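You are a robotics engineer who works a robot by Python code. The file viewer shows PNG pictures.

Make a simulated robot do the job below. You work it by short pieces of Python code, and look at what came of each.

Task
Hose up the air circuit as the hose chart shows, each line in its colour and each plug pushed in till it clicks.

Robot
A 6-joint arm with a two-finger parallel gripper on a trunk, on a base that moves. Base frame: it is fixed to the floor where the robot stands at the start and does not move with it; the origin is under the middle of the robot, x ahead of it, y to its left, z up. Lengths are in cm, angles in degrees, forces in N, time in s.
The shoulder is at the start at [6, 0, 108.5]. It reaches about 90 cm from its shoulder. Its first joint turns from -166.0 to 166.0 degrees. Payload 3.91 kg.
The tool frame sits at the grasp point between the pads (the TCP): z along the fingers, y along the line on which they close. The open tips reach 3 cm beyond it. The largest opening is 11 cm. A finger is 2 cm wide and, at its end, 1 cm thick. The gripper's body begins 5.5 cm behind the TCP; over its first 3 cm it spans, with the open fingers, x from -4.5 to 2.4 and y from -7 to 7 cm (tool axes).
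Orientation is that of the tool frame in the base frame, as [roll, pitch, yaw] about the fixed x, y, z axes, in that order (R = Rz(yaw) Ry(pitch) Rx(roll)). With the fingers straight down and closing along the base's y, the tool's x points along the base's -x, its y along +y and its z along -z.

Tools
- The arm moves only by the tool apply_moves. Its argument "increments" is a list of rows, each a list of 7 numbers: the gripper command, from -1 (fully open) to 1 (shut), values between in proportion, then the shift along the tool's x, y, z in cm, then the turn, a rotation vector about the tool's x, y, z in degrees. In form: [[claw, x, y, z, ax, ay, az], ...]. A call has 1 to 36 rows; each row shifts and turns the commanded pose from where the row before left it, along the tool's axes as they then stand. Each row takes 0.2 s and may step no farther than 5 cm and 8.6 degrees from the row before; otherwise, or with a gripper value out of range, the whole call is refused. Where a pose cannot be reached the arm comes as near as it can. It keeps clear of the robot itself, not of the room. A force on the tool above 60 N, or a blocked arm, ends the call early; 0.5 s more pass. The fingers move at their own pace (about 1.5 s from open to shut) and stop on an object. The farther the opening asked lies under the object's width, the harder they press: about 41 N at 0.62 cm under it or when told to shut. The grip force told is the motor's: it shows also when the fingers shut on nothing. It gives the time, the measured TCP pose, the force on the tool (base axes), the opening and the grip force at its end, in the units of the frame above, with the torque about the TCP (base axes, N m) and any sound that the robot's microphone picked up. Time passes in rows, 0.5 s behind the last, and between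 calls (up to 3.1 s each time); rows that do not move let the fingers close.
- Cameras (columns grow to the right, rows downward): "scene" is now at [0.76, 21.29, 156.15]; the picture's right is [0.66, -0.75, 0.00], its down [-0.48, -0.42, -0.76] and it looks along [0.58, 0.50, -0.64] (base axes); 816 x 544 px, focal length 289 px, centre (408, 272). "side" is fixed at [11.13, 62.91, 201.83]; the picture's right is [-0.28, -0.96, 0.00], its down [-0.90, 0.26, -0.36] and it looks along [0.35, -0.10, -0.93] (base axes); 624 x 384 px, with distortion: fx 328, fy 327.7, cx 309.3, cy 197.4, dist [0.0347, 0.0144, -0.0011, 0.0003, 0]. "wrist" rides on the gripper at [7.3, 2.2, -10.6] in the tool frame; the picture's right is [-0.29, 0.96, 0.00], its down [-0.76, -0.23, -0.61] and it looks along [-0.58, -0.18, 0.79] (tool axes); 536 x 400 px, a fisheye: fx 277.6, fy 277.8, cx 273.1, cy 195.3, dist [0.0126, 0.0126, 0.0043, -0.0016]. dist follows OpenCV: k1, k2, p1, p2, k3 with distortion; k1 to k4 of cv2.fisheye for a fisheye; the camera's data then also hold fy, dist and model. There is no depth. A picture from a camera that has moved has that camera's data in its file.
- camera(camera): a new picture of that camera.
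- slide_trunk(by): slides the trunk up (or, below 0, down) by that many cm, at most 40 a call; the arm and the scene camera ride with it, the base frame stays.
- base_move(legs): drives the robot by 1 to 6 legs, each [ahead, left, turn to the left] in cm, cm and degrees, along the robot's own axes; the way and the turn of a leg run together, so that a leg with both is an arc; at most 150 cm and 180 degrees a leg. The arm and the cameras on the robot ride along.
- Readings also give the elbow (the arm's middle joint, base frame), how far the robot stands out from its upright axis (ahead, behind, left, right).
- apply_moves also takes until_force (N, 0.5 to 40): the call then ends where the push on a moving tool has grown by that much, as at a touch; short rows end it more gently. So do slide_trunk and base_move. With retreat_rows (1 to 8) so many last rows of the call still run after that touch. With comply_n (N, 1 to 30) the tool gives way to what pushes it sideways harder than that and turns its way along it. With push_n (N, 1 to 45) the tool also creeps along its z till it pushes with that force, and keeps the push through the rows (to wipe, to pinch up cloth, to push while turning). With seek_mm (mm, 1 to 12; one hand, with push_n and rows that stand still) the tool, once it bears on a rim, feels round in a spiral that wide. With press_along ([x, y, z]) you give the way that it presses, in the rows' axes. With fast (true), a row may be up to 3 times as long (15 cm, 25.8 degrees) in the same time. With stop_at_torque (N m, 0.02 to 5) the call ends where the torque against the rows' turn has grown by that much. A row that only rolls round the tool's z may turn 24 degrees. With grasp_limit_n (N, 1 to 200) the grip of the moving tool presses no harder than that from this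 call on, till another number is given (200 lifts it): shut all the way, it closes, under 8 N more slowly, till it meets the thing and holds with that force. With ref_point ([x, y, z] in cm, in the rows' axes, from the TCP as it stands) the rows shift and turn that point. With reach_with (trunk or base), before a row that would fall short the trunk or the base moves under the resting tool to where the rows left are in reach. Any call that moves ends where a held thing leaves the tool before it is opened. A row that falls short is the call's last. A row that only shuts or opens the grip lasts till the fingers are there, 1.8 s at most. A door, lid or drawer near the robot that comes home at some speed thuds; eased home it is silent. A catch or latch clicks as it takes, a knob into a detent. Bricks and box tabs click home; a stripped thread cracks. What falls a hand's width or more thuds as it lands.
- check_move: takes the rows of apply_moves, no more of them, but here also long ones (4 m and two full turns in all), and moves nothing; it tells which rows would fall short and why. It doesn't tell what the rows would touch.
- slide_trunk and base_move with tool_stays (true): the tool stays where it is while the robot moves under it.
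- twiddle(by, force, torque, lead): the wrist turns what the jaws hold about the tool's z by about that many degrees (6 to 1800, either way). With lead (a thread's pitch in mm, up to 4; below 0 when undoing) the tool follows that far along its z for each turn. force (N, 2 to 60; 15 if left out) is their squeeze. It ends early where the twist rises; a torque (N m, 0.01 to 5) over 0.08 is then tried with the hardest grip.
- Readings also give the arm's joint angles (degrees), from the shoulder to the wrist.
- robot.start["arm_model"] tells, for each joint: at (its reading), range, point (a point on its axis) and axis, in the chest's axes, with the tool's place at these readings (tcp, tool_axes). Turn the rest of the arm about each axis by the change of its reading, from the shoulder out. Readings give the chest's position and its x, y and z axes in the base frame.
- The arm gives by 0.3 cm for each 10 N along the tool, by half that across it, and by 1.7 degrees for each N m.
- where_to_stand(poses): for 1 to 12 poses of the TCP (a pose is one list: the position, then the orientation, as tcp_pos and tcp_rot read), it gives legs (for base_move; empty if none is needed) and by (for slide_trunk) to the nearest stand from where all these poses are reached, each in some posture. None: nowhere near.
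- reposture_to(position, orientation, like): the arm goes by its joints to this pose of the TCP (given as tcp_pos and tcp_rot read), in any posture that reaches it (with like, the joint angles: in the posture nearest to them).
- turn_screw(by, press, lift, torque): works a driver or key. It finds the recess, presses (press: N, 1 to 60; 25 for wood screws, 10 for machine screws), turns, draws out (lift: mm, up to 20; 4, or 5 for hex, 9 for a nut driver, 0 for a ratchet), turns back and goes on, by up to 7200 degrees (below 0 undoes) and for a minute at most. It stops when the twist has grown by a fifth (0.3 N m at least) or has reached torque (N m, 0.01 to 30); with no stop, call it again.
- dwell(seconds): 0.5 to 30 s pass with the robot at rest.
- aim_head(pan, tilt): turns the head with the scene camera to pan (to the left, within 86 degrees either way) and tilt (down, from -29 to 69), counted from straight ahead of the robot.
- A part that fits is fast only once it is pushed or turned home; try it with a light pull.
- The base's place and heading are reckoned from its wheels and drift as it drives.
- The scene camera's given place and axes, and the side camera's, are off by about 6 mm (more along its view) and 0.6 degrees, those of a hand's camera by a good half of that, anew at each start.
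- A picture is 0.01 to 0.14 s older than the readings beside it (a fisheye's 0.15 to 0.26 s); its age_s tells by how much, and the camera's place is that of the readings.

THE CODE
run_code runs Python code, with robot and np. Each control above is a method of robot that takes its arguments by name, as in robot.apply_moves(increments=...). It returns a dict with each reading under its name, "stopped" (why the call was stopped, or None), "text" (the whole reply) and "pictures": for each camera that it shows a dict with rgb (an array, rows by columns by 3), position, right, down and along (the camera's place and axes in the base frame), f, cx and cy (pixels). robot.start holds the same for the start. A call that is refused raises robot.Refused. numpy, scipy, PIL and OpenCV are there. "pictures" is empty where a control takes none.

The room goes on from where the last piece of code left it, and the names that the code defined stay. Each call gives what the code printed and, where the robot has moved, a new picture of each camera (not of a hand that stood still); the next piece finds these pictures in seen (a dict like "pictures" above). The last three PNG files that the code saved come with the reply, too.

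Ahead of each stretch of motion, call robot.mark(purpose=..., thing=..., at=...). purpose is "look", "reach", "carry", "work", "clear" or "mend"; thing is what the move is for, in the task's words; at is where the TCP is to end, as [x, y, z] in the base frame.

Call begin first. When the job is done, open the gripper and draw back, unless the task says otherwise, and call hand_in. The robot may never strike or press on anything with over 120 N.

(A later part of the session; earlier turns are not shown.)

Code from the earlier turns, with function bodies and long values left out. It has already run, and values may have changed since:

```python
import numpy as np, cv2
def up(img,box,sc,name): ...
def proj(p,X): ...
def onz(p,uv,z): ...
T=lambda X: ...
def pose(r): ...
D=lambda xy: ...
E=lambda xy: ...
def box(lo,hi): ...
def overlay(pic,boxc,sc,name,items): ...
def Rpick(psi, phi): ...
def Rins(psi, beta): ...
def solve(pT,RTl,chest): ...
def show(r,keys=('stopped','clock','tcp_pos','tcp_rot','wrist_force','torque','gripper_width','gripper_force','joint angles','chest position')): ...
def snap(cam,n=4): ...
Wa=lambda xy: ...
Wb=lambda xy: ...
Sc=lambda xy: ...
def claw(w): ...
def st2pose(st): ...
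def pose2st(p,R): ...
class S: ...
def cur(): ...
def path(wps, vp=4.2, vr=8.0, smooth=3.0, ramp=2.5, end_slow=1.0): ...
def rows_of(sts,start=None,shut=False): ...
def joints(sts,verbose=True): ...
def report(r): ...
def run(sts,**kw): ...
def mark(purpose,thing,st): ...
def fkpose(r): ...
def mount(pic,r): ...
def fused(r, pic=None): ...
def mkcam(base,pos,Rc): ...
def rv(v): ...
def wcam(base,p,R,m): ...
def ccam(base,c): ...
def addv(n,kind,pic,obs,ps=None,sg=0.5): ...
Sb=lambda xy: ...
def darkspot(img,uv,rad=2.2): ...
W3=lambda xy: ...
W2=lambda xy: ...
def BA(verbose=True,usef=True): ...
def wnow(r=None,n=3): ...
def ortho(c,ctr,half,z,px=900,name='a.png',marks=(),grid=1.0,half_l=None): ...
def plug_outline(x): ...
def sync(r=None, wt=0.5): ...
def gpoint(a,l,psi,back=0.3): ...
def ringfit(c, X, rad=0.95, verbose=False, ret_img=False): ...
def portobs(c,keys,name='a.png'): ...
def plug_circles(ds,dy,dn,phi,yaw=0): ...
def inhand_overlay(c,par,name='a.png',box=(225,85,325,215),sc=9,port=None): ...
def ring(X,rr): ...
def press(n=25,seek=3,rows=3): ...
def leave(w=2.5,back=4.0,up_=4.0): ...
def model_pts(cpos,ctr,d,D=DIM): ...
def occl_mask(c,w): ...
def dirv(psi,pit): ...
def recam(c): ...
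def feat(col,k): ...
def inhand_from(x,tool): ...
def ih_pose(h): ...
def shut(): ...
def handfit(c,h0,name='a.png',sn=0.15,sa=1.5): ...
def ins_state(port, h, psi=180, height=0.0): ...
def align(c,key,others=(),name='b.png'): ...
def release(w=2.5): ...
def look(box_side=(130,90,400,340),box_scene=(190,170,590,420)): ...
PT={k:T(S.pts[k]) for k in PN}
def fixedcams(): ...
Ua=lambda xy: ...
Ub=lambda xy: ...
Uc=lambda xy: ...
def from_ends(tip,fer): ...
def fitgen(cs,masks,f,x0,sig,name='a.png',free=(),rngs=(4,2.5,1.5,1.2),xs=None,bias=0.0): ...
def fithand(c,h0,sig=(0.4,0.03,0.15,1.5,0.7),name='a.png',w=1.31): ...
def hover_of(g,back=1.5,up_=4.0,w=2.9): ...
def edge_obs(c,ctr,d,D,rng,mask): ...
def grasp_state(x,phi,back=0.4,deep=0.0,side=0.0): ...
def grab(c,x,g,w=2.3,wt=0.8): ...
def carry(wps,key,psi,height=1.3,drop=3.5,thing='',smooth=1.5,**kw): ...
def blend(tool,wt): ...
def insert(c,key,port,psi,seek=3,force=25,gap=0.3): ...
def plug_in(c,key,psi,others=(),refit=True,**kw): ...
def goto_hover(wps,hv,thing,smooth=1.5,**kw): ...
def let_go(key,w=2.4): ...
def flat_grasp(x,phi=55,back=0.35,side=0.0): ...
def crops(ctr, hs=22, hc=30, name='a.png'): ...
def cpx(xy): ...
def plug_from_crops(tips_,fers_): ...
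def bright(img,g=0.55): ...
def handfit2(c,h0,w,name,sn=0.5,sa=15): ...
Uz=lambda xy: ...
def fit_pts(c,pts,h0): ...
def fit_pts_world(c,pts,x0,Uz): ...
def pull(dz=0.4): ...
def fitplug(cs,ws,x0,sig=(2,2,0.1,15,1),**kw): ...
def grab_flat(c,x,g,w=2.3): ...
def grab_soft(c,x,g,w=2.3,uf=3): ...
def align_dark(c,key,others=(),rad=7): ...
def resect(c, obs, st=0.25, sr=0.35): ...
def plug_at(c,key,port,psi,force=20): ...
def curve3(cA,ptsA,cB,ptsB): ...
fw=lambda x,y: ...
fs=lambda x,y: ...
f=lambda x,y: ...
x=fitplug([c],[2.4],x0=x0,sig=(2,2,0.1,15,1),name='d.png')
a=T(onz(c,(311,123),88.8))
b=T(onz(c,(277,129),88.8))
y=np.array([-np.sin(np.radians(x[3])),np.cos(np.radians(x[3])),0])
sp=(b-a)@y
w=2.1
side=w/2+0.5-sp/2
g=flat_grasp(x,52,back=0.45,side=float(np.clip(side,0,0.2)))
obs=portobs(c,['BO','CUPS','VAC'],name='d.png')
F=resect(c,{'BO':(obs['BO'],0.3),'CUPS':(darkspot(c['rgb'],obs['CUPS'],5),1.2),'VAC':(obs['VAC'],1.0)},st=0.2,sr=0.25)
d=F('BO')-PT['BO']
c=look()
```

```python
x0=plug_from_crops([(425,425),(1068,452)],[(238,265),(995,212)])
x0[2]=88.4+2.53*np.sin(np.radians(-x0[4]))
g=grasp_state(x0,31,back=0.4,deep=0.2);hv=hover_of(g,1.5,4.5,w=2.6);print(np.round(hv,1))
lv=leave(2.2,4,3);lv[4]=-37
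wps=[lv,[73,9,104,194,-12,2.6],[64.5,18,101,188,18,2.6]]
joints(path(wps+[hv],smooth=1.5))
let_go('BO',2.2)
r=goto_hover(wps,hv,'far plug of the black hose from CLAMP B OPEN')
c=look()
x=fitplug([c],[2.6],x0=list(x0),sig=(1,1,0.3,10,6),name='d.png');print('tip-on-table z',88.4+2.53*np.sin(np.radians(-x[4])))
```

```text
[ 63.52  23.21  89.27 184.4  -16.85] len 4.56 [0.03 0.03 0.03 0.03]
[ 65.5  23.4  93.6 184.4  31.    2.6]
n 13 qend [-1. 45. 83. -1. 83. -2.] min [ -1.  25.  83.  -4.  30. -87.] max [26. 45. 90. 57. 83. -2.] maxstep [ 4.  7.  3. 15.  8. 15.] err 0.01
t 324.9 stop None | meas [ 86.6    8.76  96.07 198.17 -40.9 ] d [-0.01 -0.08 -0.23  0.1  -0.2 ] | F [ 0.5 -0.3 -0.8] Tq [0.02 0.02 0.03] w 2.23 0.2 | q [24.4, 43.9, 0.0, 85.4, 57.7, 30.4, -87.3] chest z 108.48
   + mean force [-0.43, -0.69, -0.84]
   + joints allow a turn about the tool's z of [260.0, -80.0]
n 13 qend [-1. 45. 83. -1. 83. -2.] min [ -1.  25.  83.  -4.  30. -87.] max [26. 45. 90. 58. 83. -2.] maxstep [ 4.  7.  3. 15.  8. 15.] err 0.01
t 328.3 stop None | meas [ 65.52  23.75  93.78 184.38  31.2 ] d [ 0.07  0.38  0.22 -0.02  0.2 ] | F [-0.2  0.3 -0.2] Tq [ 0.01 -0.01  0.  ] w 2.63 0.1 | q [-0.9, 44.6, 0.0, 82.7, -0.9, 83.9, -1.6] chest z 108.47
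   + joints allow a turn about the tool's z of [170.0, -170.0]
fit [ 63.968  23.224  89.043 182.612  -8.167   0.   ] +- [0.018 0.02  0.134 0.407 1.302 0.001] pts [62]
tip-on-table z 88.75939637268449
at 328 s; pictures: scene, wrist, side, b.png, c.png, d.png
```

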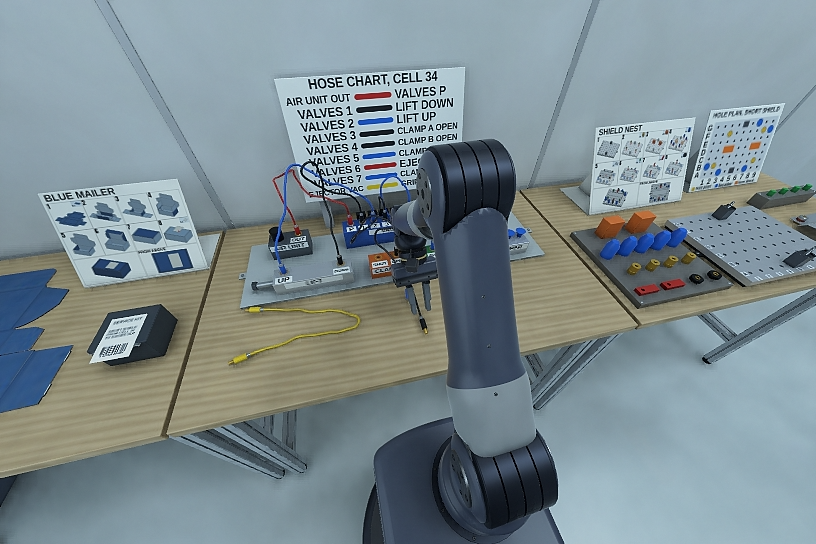

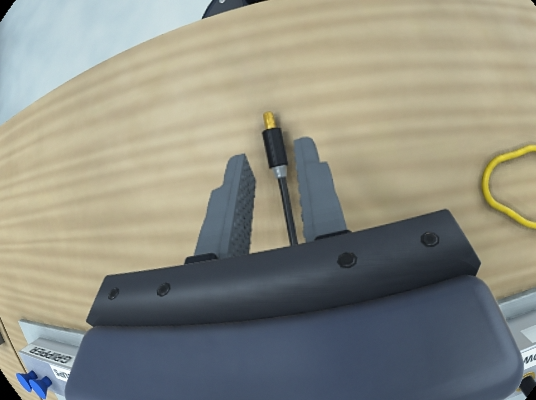

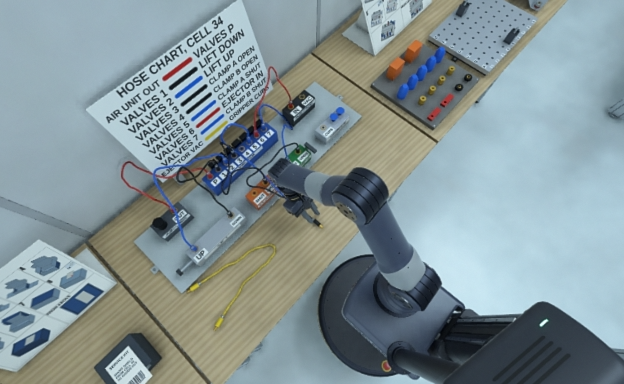

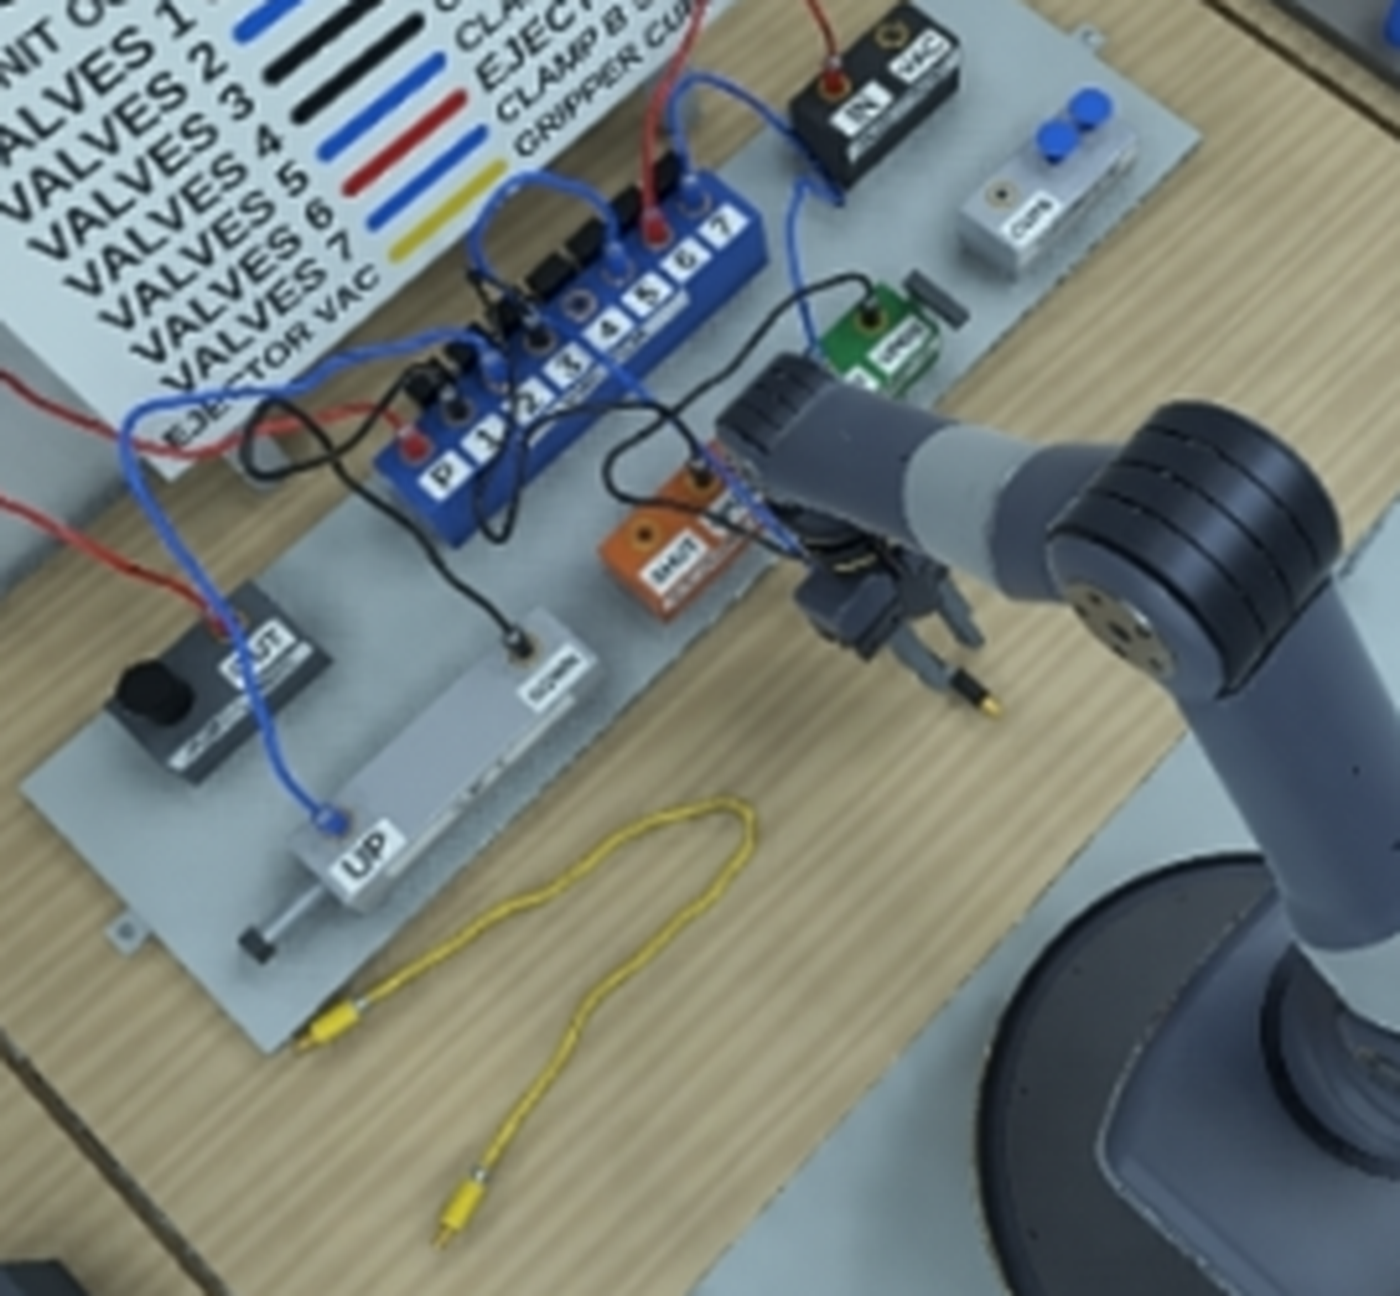

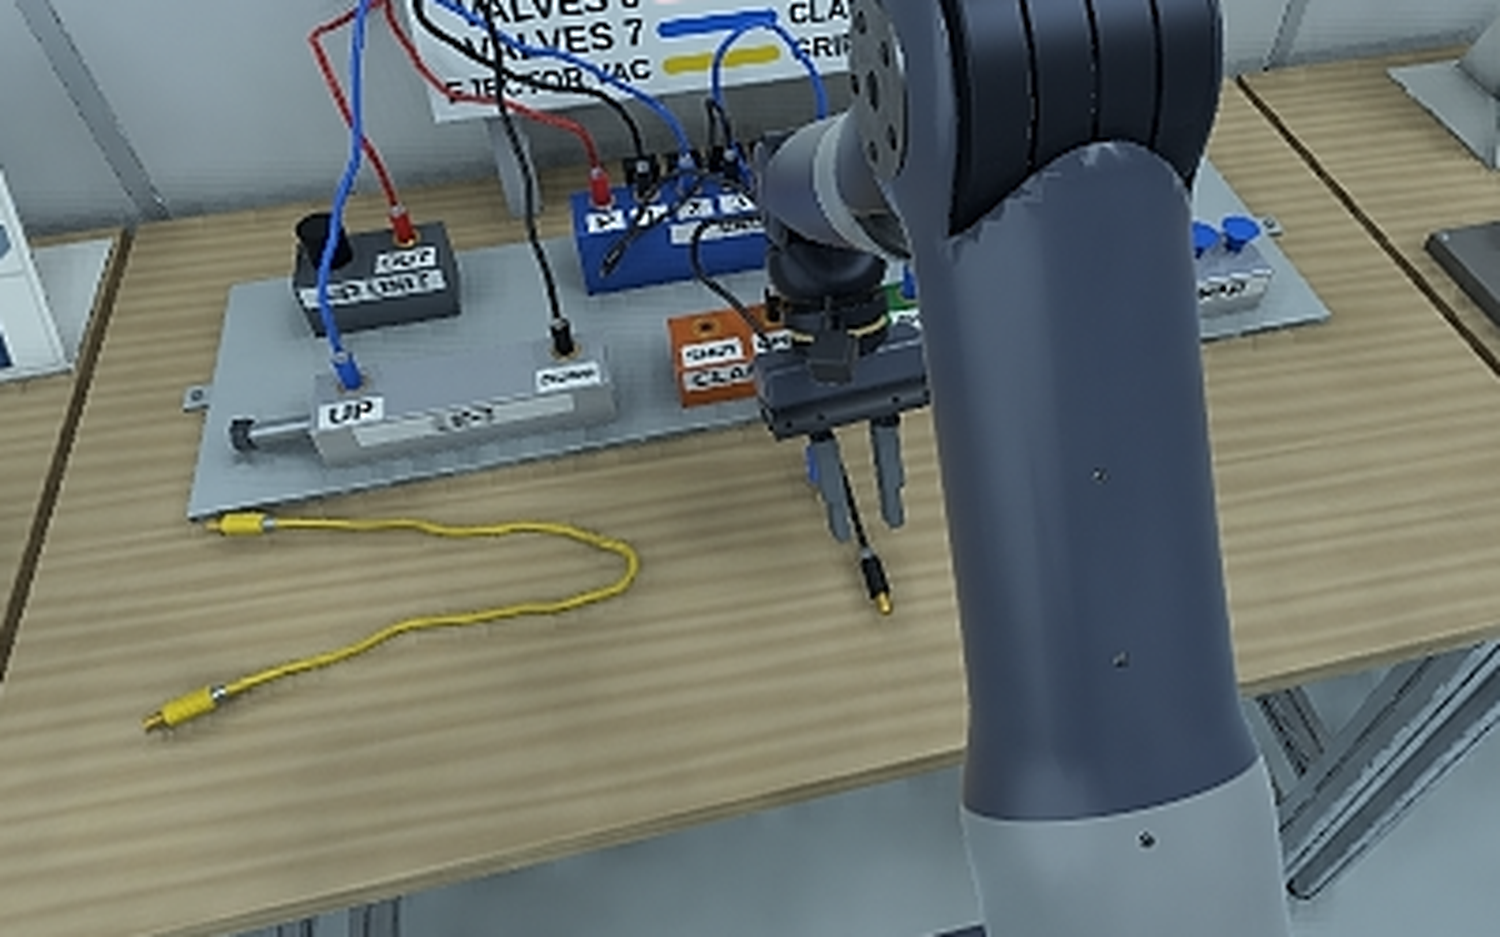

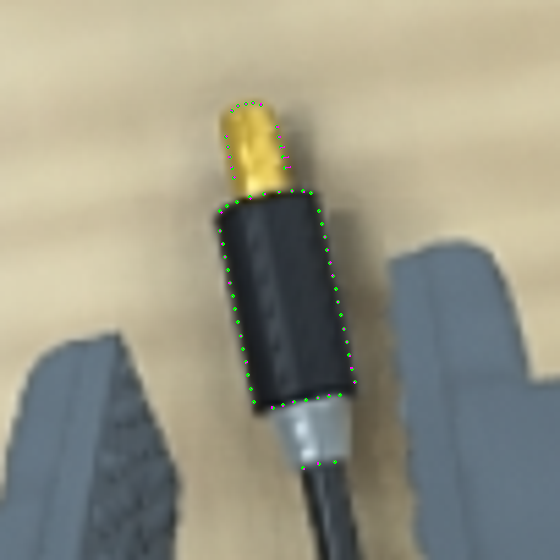

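```python
import inspect
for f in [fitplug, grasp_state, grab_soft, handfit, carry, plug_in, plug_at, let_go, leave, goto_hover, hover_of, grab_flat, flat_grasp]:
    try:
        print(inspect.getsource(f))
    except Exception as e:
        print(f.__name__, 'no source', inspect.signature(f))
print(cur())
c=wnow()
S.col='black'
x=fitplug([c],[2.6],[63.97,23.22,88.97,182.6,-12],(1,1,0.08,10,2),'fit')
print(x)
```

```text
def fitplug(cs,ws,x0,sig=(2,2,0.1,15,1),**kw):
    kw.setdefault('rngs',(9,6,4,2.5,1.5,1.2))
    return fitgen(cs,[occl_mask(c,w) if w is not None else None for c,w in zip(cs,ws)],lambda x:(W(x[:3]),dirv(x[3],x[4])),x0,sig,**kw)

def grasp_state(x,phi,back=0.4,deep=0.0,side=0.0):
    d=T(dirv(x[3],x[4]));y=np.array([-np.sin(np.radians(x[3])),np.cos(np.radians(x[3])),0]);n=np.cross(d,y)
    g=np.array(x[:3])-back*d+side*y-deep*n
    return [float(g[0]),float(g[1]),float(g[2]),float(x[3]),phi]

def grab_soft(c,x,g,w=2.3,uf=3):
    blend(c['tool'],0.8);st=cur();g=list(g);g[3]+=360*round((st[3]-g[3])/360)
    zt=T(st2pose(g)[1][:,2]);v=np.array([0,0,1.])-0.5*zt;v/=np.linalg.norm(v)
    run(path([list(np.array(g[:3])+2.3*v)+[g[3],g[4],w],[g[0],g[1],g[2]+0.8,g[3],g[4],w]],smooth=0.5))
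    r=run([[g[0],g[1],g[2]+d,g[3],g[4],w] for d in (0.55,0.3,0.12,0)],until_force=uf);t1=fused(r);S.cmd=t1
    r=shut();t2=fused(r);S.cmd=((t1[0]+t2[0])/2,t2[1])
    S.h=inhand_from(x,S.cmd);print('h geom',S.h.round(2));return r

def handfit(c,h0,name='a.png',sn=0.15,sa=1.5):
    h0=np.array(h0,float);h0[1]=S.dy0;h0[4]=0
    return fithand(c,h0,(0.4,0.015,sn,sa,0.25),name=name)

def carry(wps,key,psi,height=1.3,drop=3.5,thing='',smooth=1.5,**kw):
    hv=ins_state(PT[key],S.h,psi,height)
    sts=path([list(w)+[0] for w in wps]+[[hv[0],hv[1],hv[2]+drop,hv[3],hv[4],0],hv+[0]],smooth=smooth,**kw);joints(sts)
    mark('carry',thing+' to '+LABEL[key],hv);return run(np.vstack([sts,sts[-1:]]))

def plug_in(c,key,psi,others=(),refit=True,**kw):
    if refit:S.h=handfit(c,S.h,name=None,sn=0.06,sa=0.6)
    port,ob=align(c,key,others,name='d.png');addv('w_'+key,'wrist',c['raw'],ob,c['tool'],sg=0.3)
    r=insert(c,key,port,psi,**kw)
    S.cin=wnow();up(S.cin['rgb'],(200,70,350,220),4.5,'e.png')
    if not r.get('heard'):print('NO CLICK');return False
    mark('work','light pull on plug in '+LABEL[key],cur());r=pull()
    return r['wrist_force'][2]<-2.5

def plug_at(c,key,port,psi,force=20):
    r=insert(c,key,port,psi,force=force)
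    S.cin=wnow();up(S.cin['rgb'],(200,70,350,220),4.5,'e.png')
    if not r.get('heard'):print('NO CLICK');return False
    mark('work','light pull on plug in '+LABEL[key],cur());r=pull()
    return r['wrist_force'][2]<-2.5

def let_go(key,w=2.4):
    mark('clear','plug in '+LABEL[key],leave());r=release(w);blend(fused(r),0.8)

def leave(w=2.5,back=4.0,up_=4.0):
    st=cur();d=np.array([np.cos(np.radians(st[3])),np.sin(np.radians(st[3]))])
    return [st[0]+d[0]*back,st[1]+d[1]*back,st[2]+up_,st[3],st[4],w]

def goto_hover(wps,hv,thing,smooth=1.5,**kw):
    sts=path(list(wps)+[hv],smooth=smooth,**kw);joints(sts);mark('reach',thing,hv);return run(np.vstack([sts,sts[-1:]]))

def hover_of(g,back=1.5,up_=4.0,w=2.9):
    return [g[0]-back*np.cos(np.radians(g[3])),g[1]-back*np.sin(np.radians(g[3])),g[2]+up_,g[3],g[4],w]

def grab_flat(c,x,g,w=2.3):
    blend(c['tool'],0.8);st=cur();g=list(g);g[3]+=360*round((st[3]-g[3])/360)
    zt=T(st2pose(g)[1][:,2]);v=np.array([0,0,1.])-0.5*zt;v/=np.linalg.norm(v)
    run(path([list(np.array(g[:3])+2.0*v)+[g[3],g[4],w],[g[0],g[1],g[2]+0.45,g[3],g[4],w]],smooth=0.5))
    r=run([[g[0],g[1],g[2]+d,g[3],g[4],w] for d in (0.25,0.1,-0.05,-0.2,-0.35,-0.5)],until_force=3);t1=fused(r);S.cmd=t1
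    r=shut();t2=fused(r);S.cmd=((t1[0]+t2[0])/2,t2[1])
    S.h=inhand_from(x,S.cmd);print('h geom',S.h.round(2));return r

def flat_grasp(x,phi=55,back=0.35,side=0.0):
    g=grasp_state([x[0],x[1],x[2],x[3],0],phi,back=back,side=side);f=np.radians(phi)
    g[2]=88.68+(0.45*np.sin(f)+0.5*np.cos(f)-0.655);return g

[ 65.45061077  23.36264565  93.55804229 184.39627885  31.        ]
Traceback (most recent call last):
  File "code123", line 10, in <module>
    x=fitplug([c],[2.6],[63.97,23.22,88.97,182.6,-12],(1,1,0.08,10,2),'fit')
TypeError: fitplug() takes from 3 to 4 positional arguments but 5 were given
at 328 s; pictures: none, as the robot has not moved
```

```python
x=fitplug([c],[2.6],[63.97,23.22,88.97,182.6,-12],(1,1,0.08,10,2),name='a.png')
print(x)
from PIL import Image
Image.fromarray(c['rgb']).resize((1072,800),Image.LANCZOS).save('b.png')
```

```text
fit [ 63.966  23.219  89.003 182.626  -8.234   0.   ] +- [0.013 0.012 0.069 0.4   0.983 0.001] pts [62]
[ 63.96552167  23.21880151  89.00329588 182.6259648   -8.23351287]
at 328 s; pictures: a.png, b.png
```

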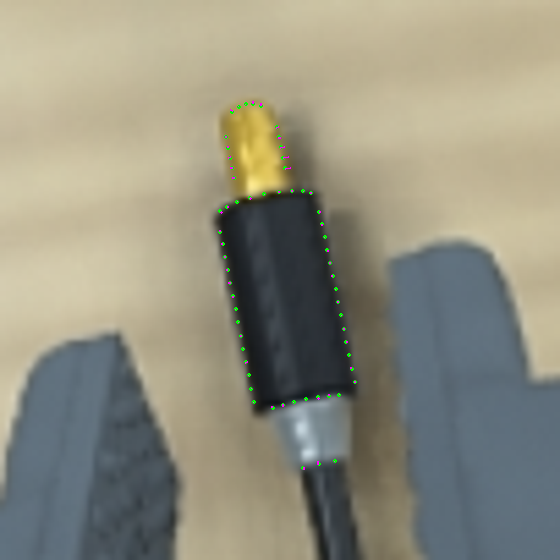

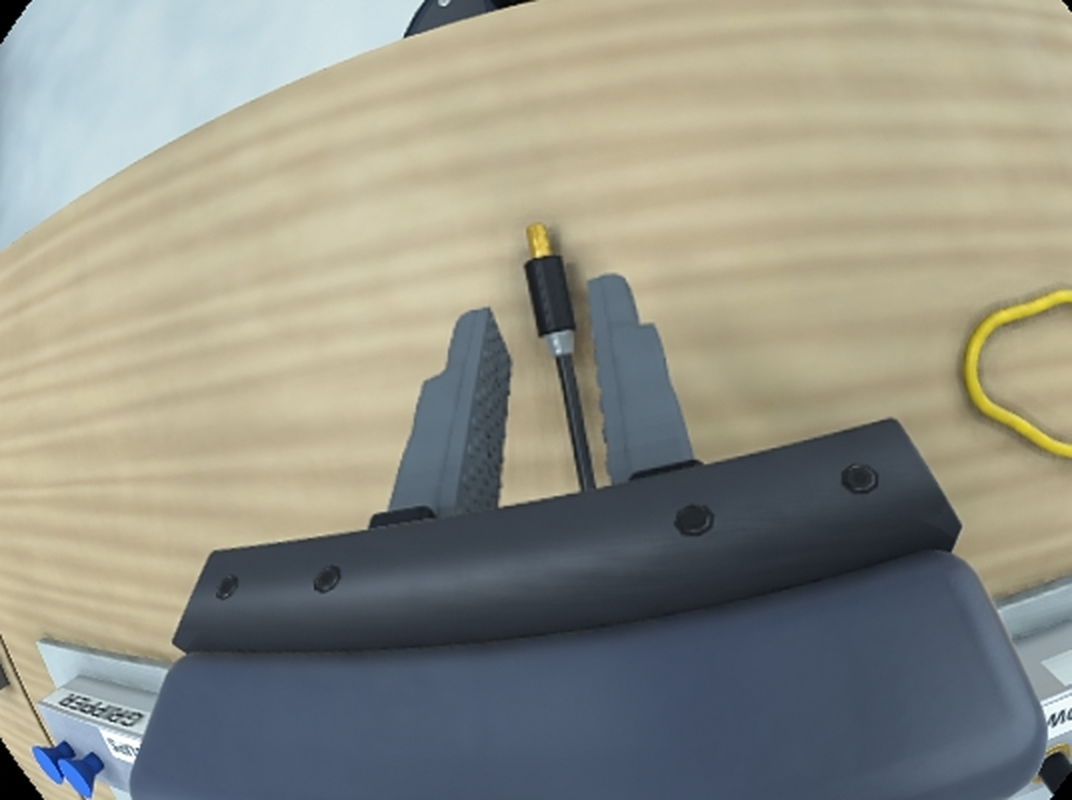

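```python
x=fitplug([c],[2.6],[63.97,23.22,88.92,182.6,-11],(1,1,0.04,10,1.5),name=None)
print(x)
g=grasp_state(x,38,back=0.45,deep=0.2);print(g)
mark('reach','free black plug of line 5',g)
r=grab_soft(c,x,g,w=2.3)
print(r['text'][:600])
```

```text
fit [ 63.96   23.21   88.938 182.607  -8.075   0.   ] +- [0.011 0.009 0.039 0.404 0.876 0.001] pts [62]
[ 63.959503    23.21049624  88.9384566  182.60684     -8.07466076]
[64.43264417853067, 23.232038055389108, 88.80364794573842, 182.6068399969872, 38]
t 329.4 stop None | meas [ 64.21  23.19  89.52 182.75  38.  ] d [-0.22 -0.05 -0.08  0.14  0.  ] | F [-0.3 -0.2  0.3] Tq [-0.01  0.01  0.  ] w 2.32 0.0 | q [0.1, 52.3, 0.0, 80.7, -0.7, 85.0, -1.2] chest z 108.48
   + joints allow a turn about the tool's z of [170.0, -170.0]
t 330.5 stop None | meas [ 64.44  22.93  88.76 182.81  38.  ] d [ 0.01 -0.3  -0.04  0.2   0.  ] | F [0.2 0.7 0. ] Tq [ 0.02 -0.05 -0.02] w 2.32 0.0 | q [0.3, 53.2, 0.0, 80.5, -0.8, 84.2, -1.3] chest z 108.47
   + joints allow a turn about the tool's z of [170.0, -170.0]
t 331.2 stop None | meas [ 64.41  22.97  88.75 182.81  38.  ] d [-0.04  0.03 -0.01 -0.   -0.  ] | F [-0.1  0.9  0. ] Tq [ 0.02 -0.04 -0.03] w 1.31 41.1 | q [0.3, 53.2, 0.0, 80.5, -0.8, 84.2, -1.3] chest z 108.47
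   + mean force [0.12, 0.07, 0.33]
   + joints allow a turn about the tool's z of [170.0, -170.0]
h geom [ 0.42  0.    0.24 46.08  0.  ]
clock: 331.2
tcp_pos: [43.86, 53.83, 91.06]
tcp_rot: [179.8, -38.0, -145.6]
wrist_force: [-0.6, 0.7, 0.0]
mean force: [0.12, 0.07, 0.33]
torque: [0.04, -0.02, -0.03]
gripper_width: 1.31
gripper_force: 41.1
joint angles: [0.3, 53.2, 0.0, 80.5, -0.8, 84.2, -1.3]
elbow: [35.4, 49.0, 132.41]
joints allow a turn about the tool's z of: [170.0, -170.0]
trunk travel left (down, up): [-52.5, 6.5]
robot x, y, heading: [7.25, 30.72, 33.0]
stands out: [61.1, 29.6, 29.6, 29.6]
chest position: [7.52, 30.82, 108.47]
chest axes: [[0.8392, 0.5437, -0.001], [-0.5437, 0.8392, -0.0004], [0.0006, 0.0009, 1.0]]
hea
at 331 s; pictures: scene, wrist, side
```

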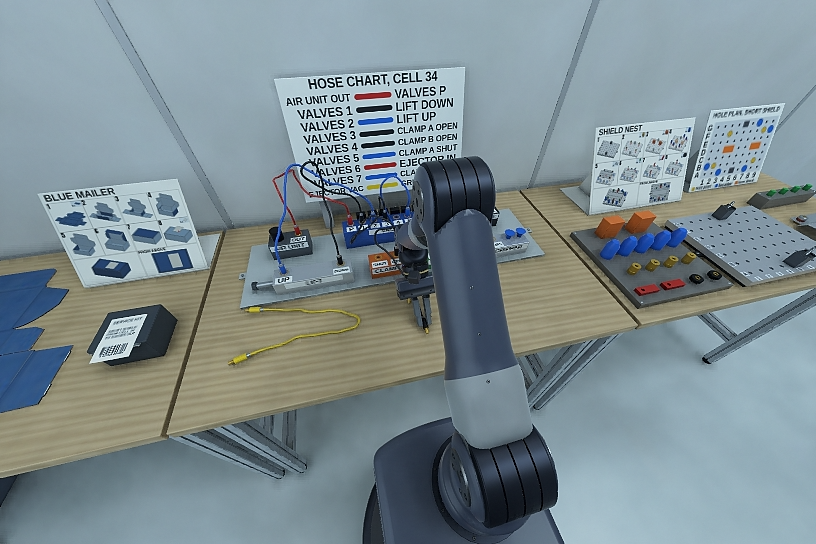

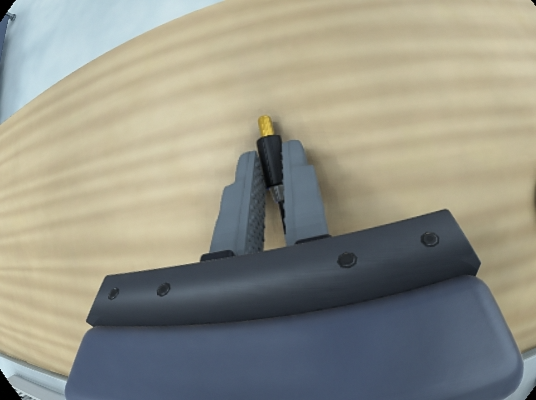

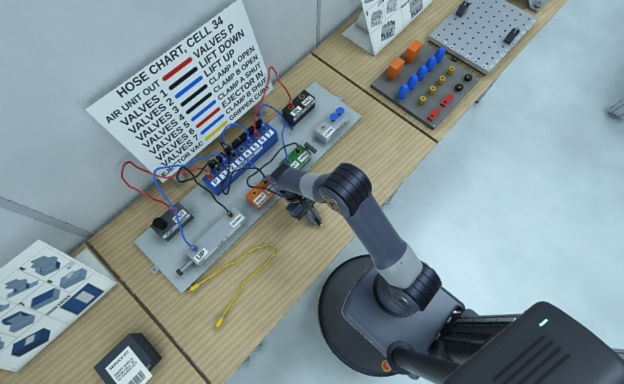

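```python
c=look(box_side=(170,90,370,260),box_scene=(270,140,520,340))
S.h=handfit(c,S.h,name='a.png');print(S.h)
wps=[(64.5,23.5,96,182,38),(70,26,124,155,-20),(90,23,118,175,-35),(101,22.8,108,195,-44)]
hv=ins_state(PT['4'],S.h,197,1.3);print(hv)
sts=path([list(w)+[0] for w in wps]+[[hv[0],hv[1],hv[2]+3,hv[3],hv[4],0],hv+[0]],smooth=1.5);joints(sts)
```

```text
fit [ 0.42  -0.031  0.268 44.849 -0.066  0.06 ] +- [0.026 0.012 0.072 0.709 0.205 0.088] pts [41]
[ 0.42031388 -0.03068227  0.2679172  44.84871498 -0.06634734]
[np.float64(101.85544101846097), np.float64(22.887387778567557), np.float64(100.73071399313251), 197, np.float64(-45.15128502417393)]
n 22 qend [  6.  54.  59.  33.  28. -45.] min [ -9.   8.  57. -12.  28. -45.] max [ 6. 54. 83. 33. 92. 35.] maxstep [ 3.  7.  4.  9.  6. 13.] err 0.01
at 331 s; pictures: b.png, c.png, a.png
```

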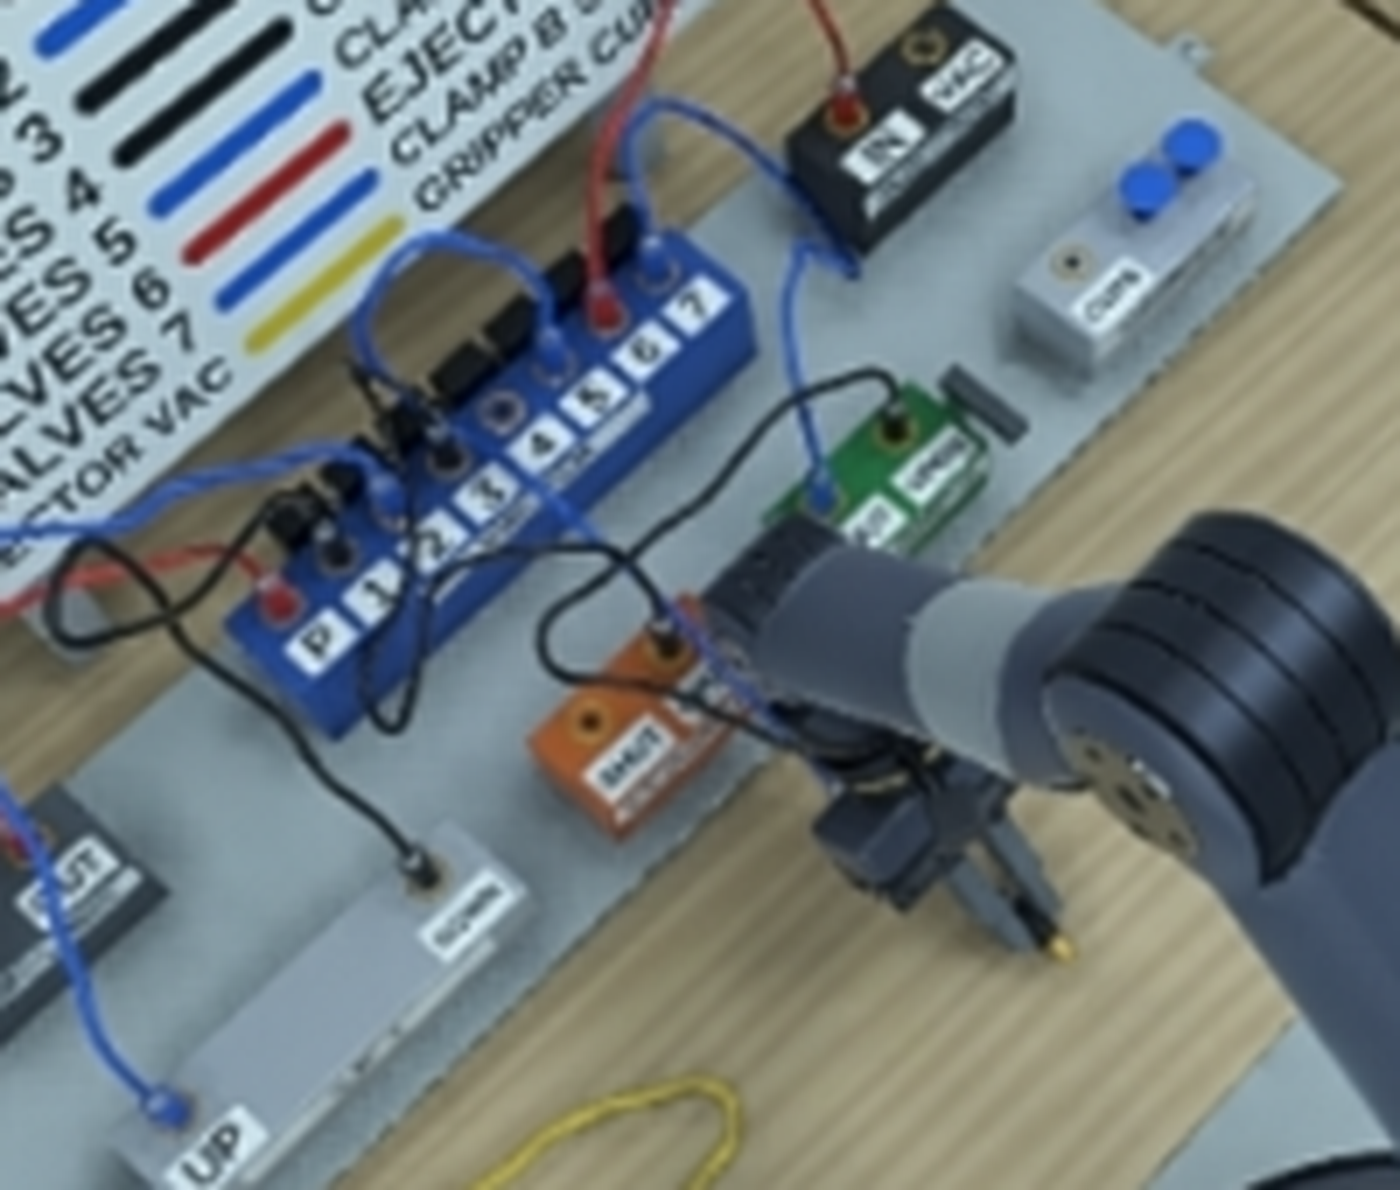

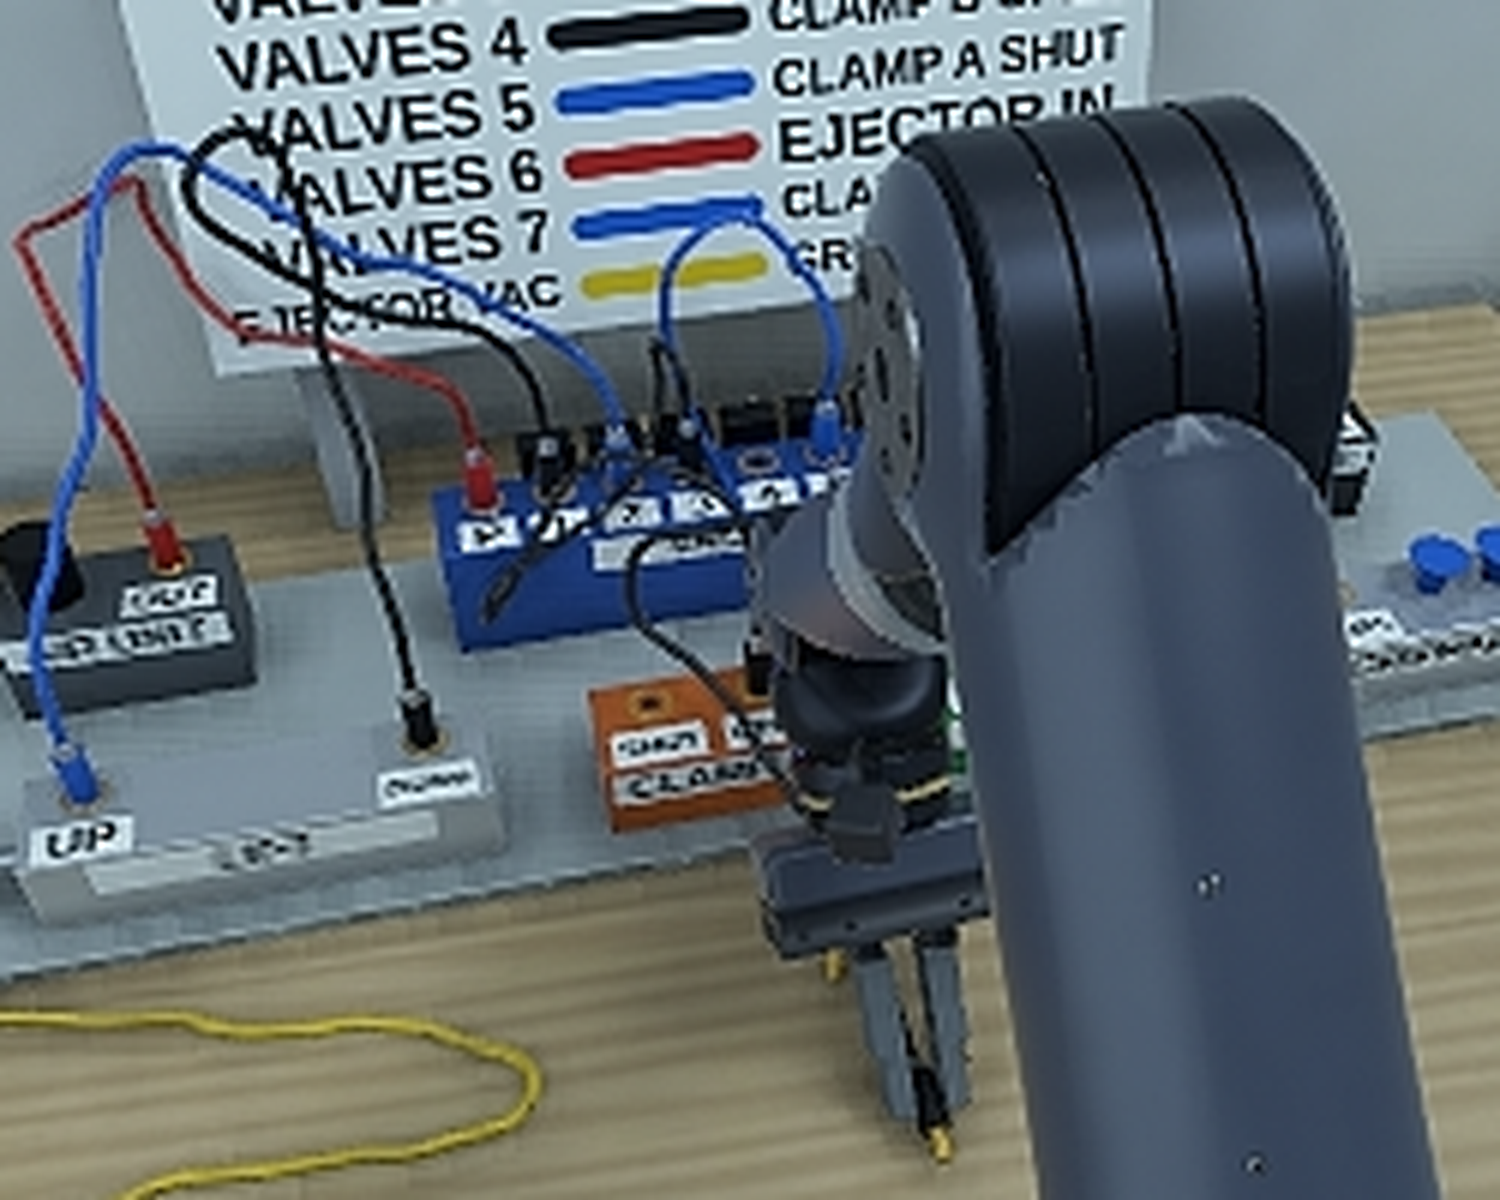

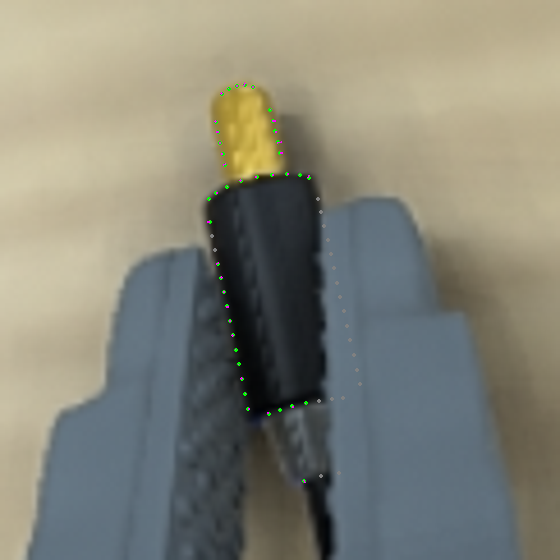

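```python
r=carry([(64.5,23.5,96,182,38),(70,26,124,155,-20),(90,23,119,175,-36),(101,22.8,109,195,-44)],'4',197,drop=3,thing='black plug of line 5')
c=look(box_side=(170,70,370,240),box_scene=(270,120,520,320))
```

```text
n 22 qend [  6.  54.  59.  33.  28. -45.] min [ -9.   8.  56. -12.  28. -45.] max [ 6. 54. 83. 33. 92. 34.] maxstep [ 3.  7.  3.  9.  6. 12.] err 0.01
t 336.2 stop None | meas [101.77  22.47 100.85 196.53 -45.1 ] d [-0.08 -0.42  0.12 -0.47  0.05] | F [0.4 0.1 0. ] Tq [-0.02  0.01 -0.04] w 1.31 40.5 | q [6.4, 53.7, 0.0, 59.0, 33.4, 28.3, -45.6] chest z 108.47
   + joints allow a turn about the tool's z of [220.0, -120.0]
at 336 s; pictures: scene, wrist, side, a.png, b.png, c.png
```

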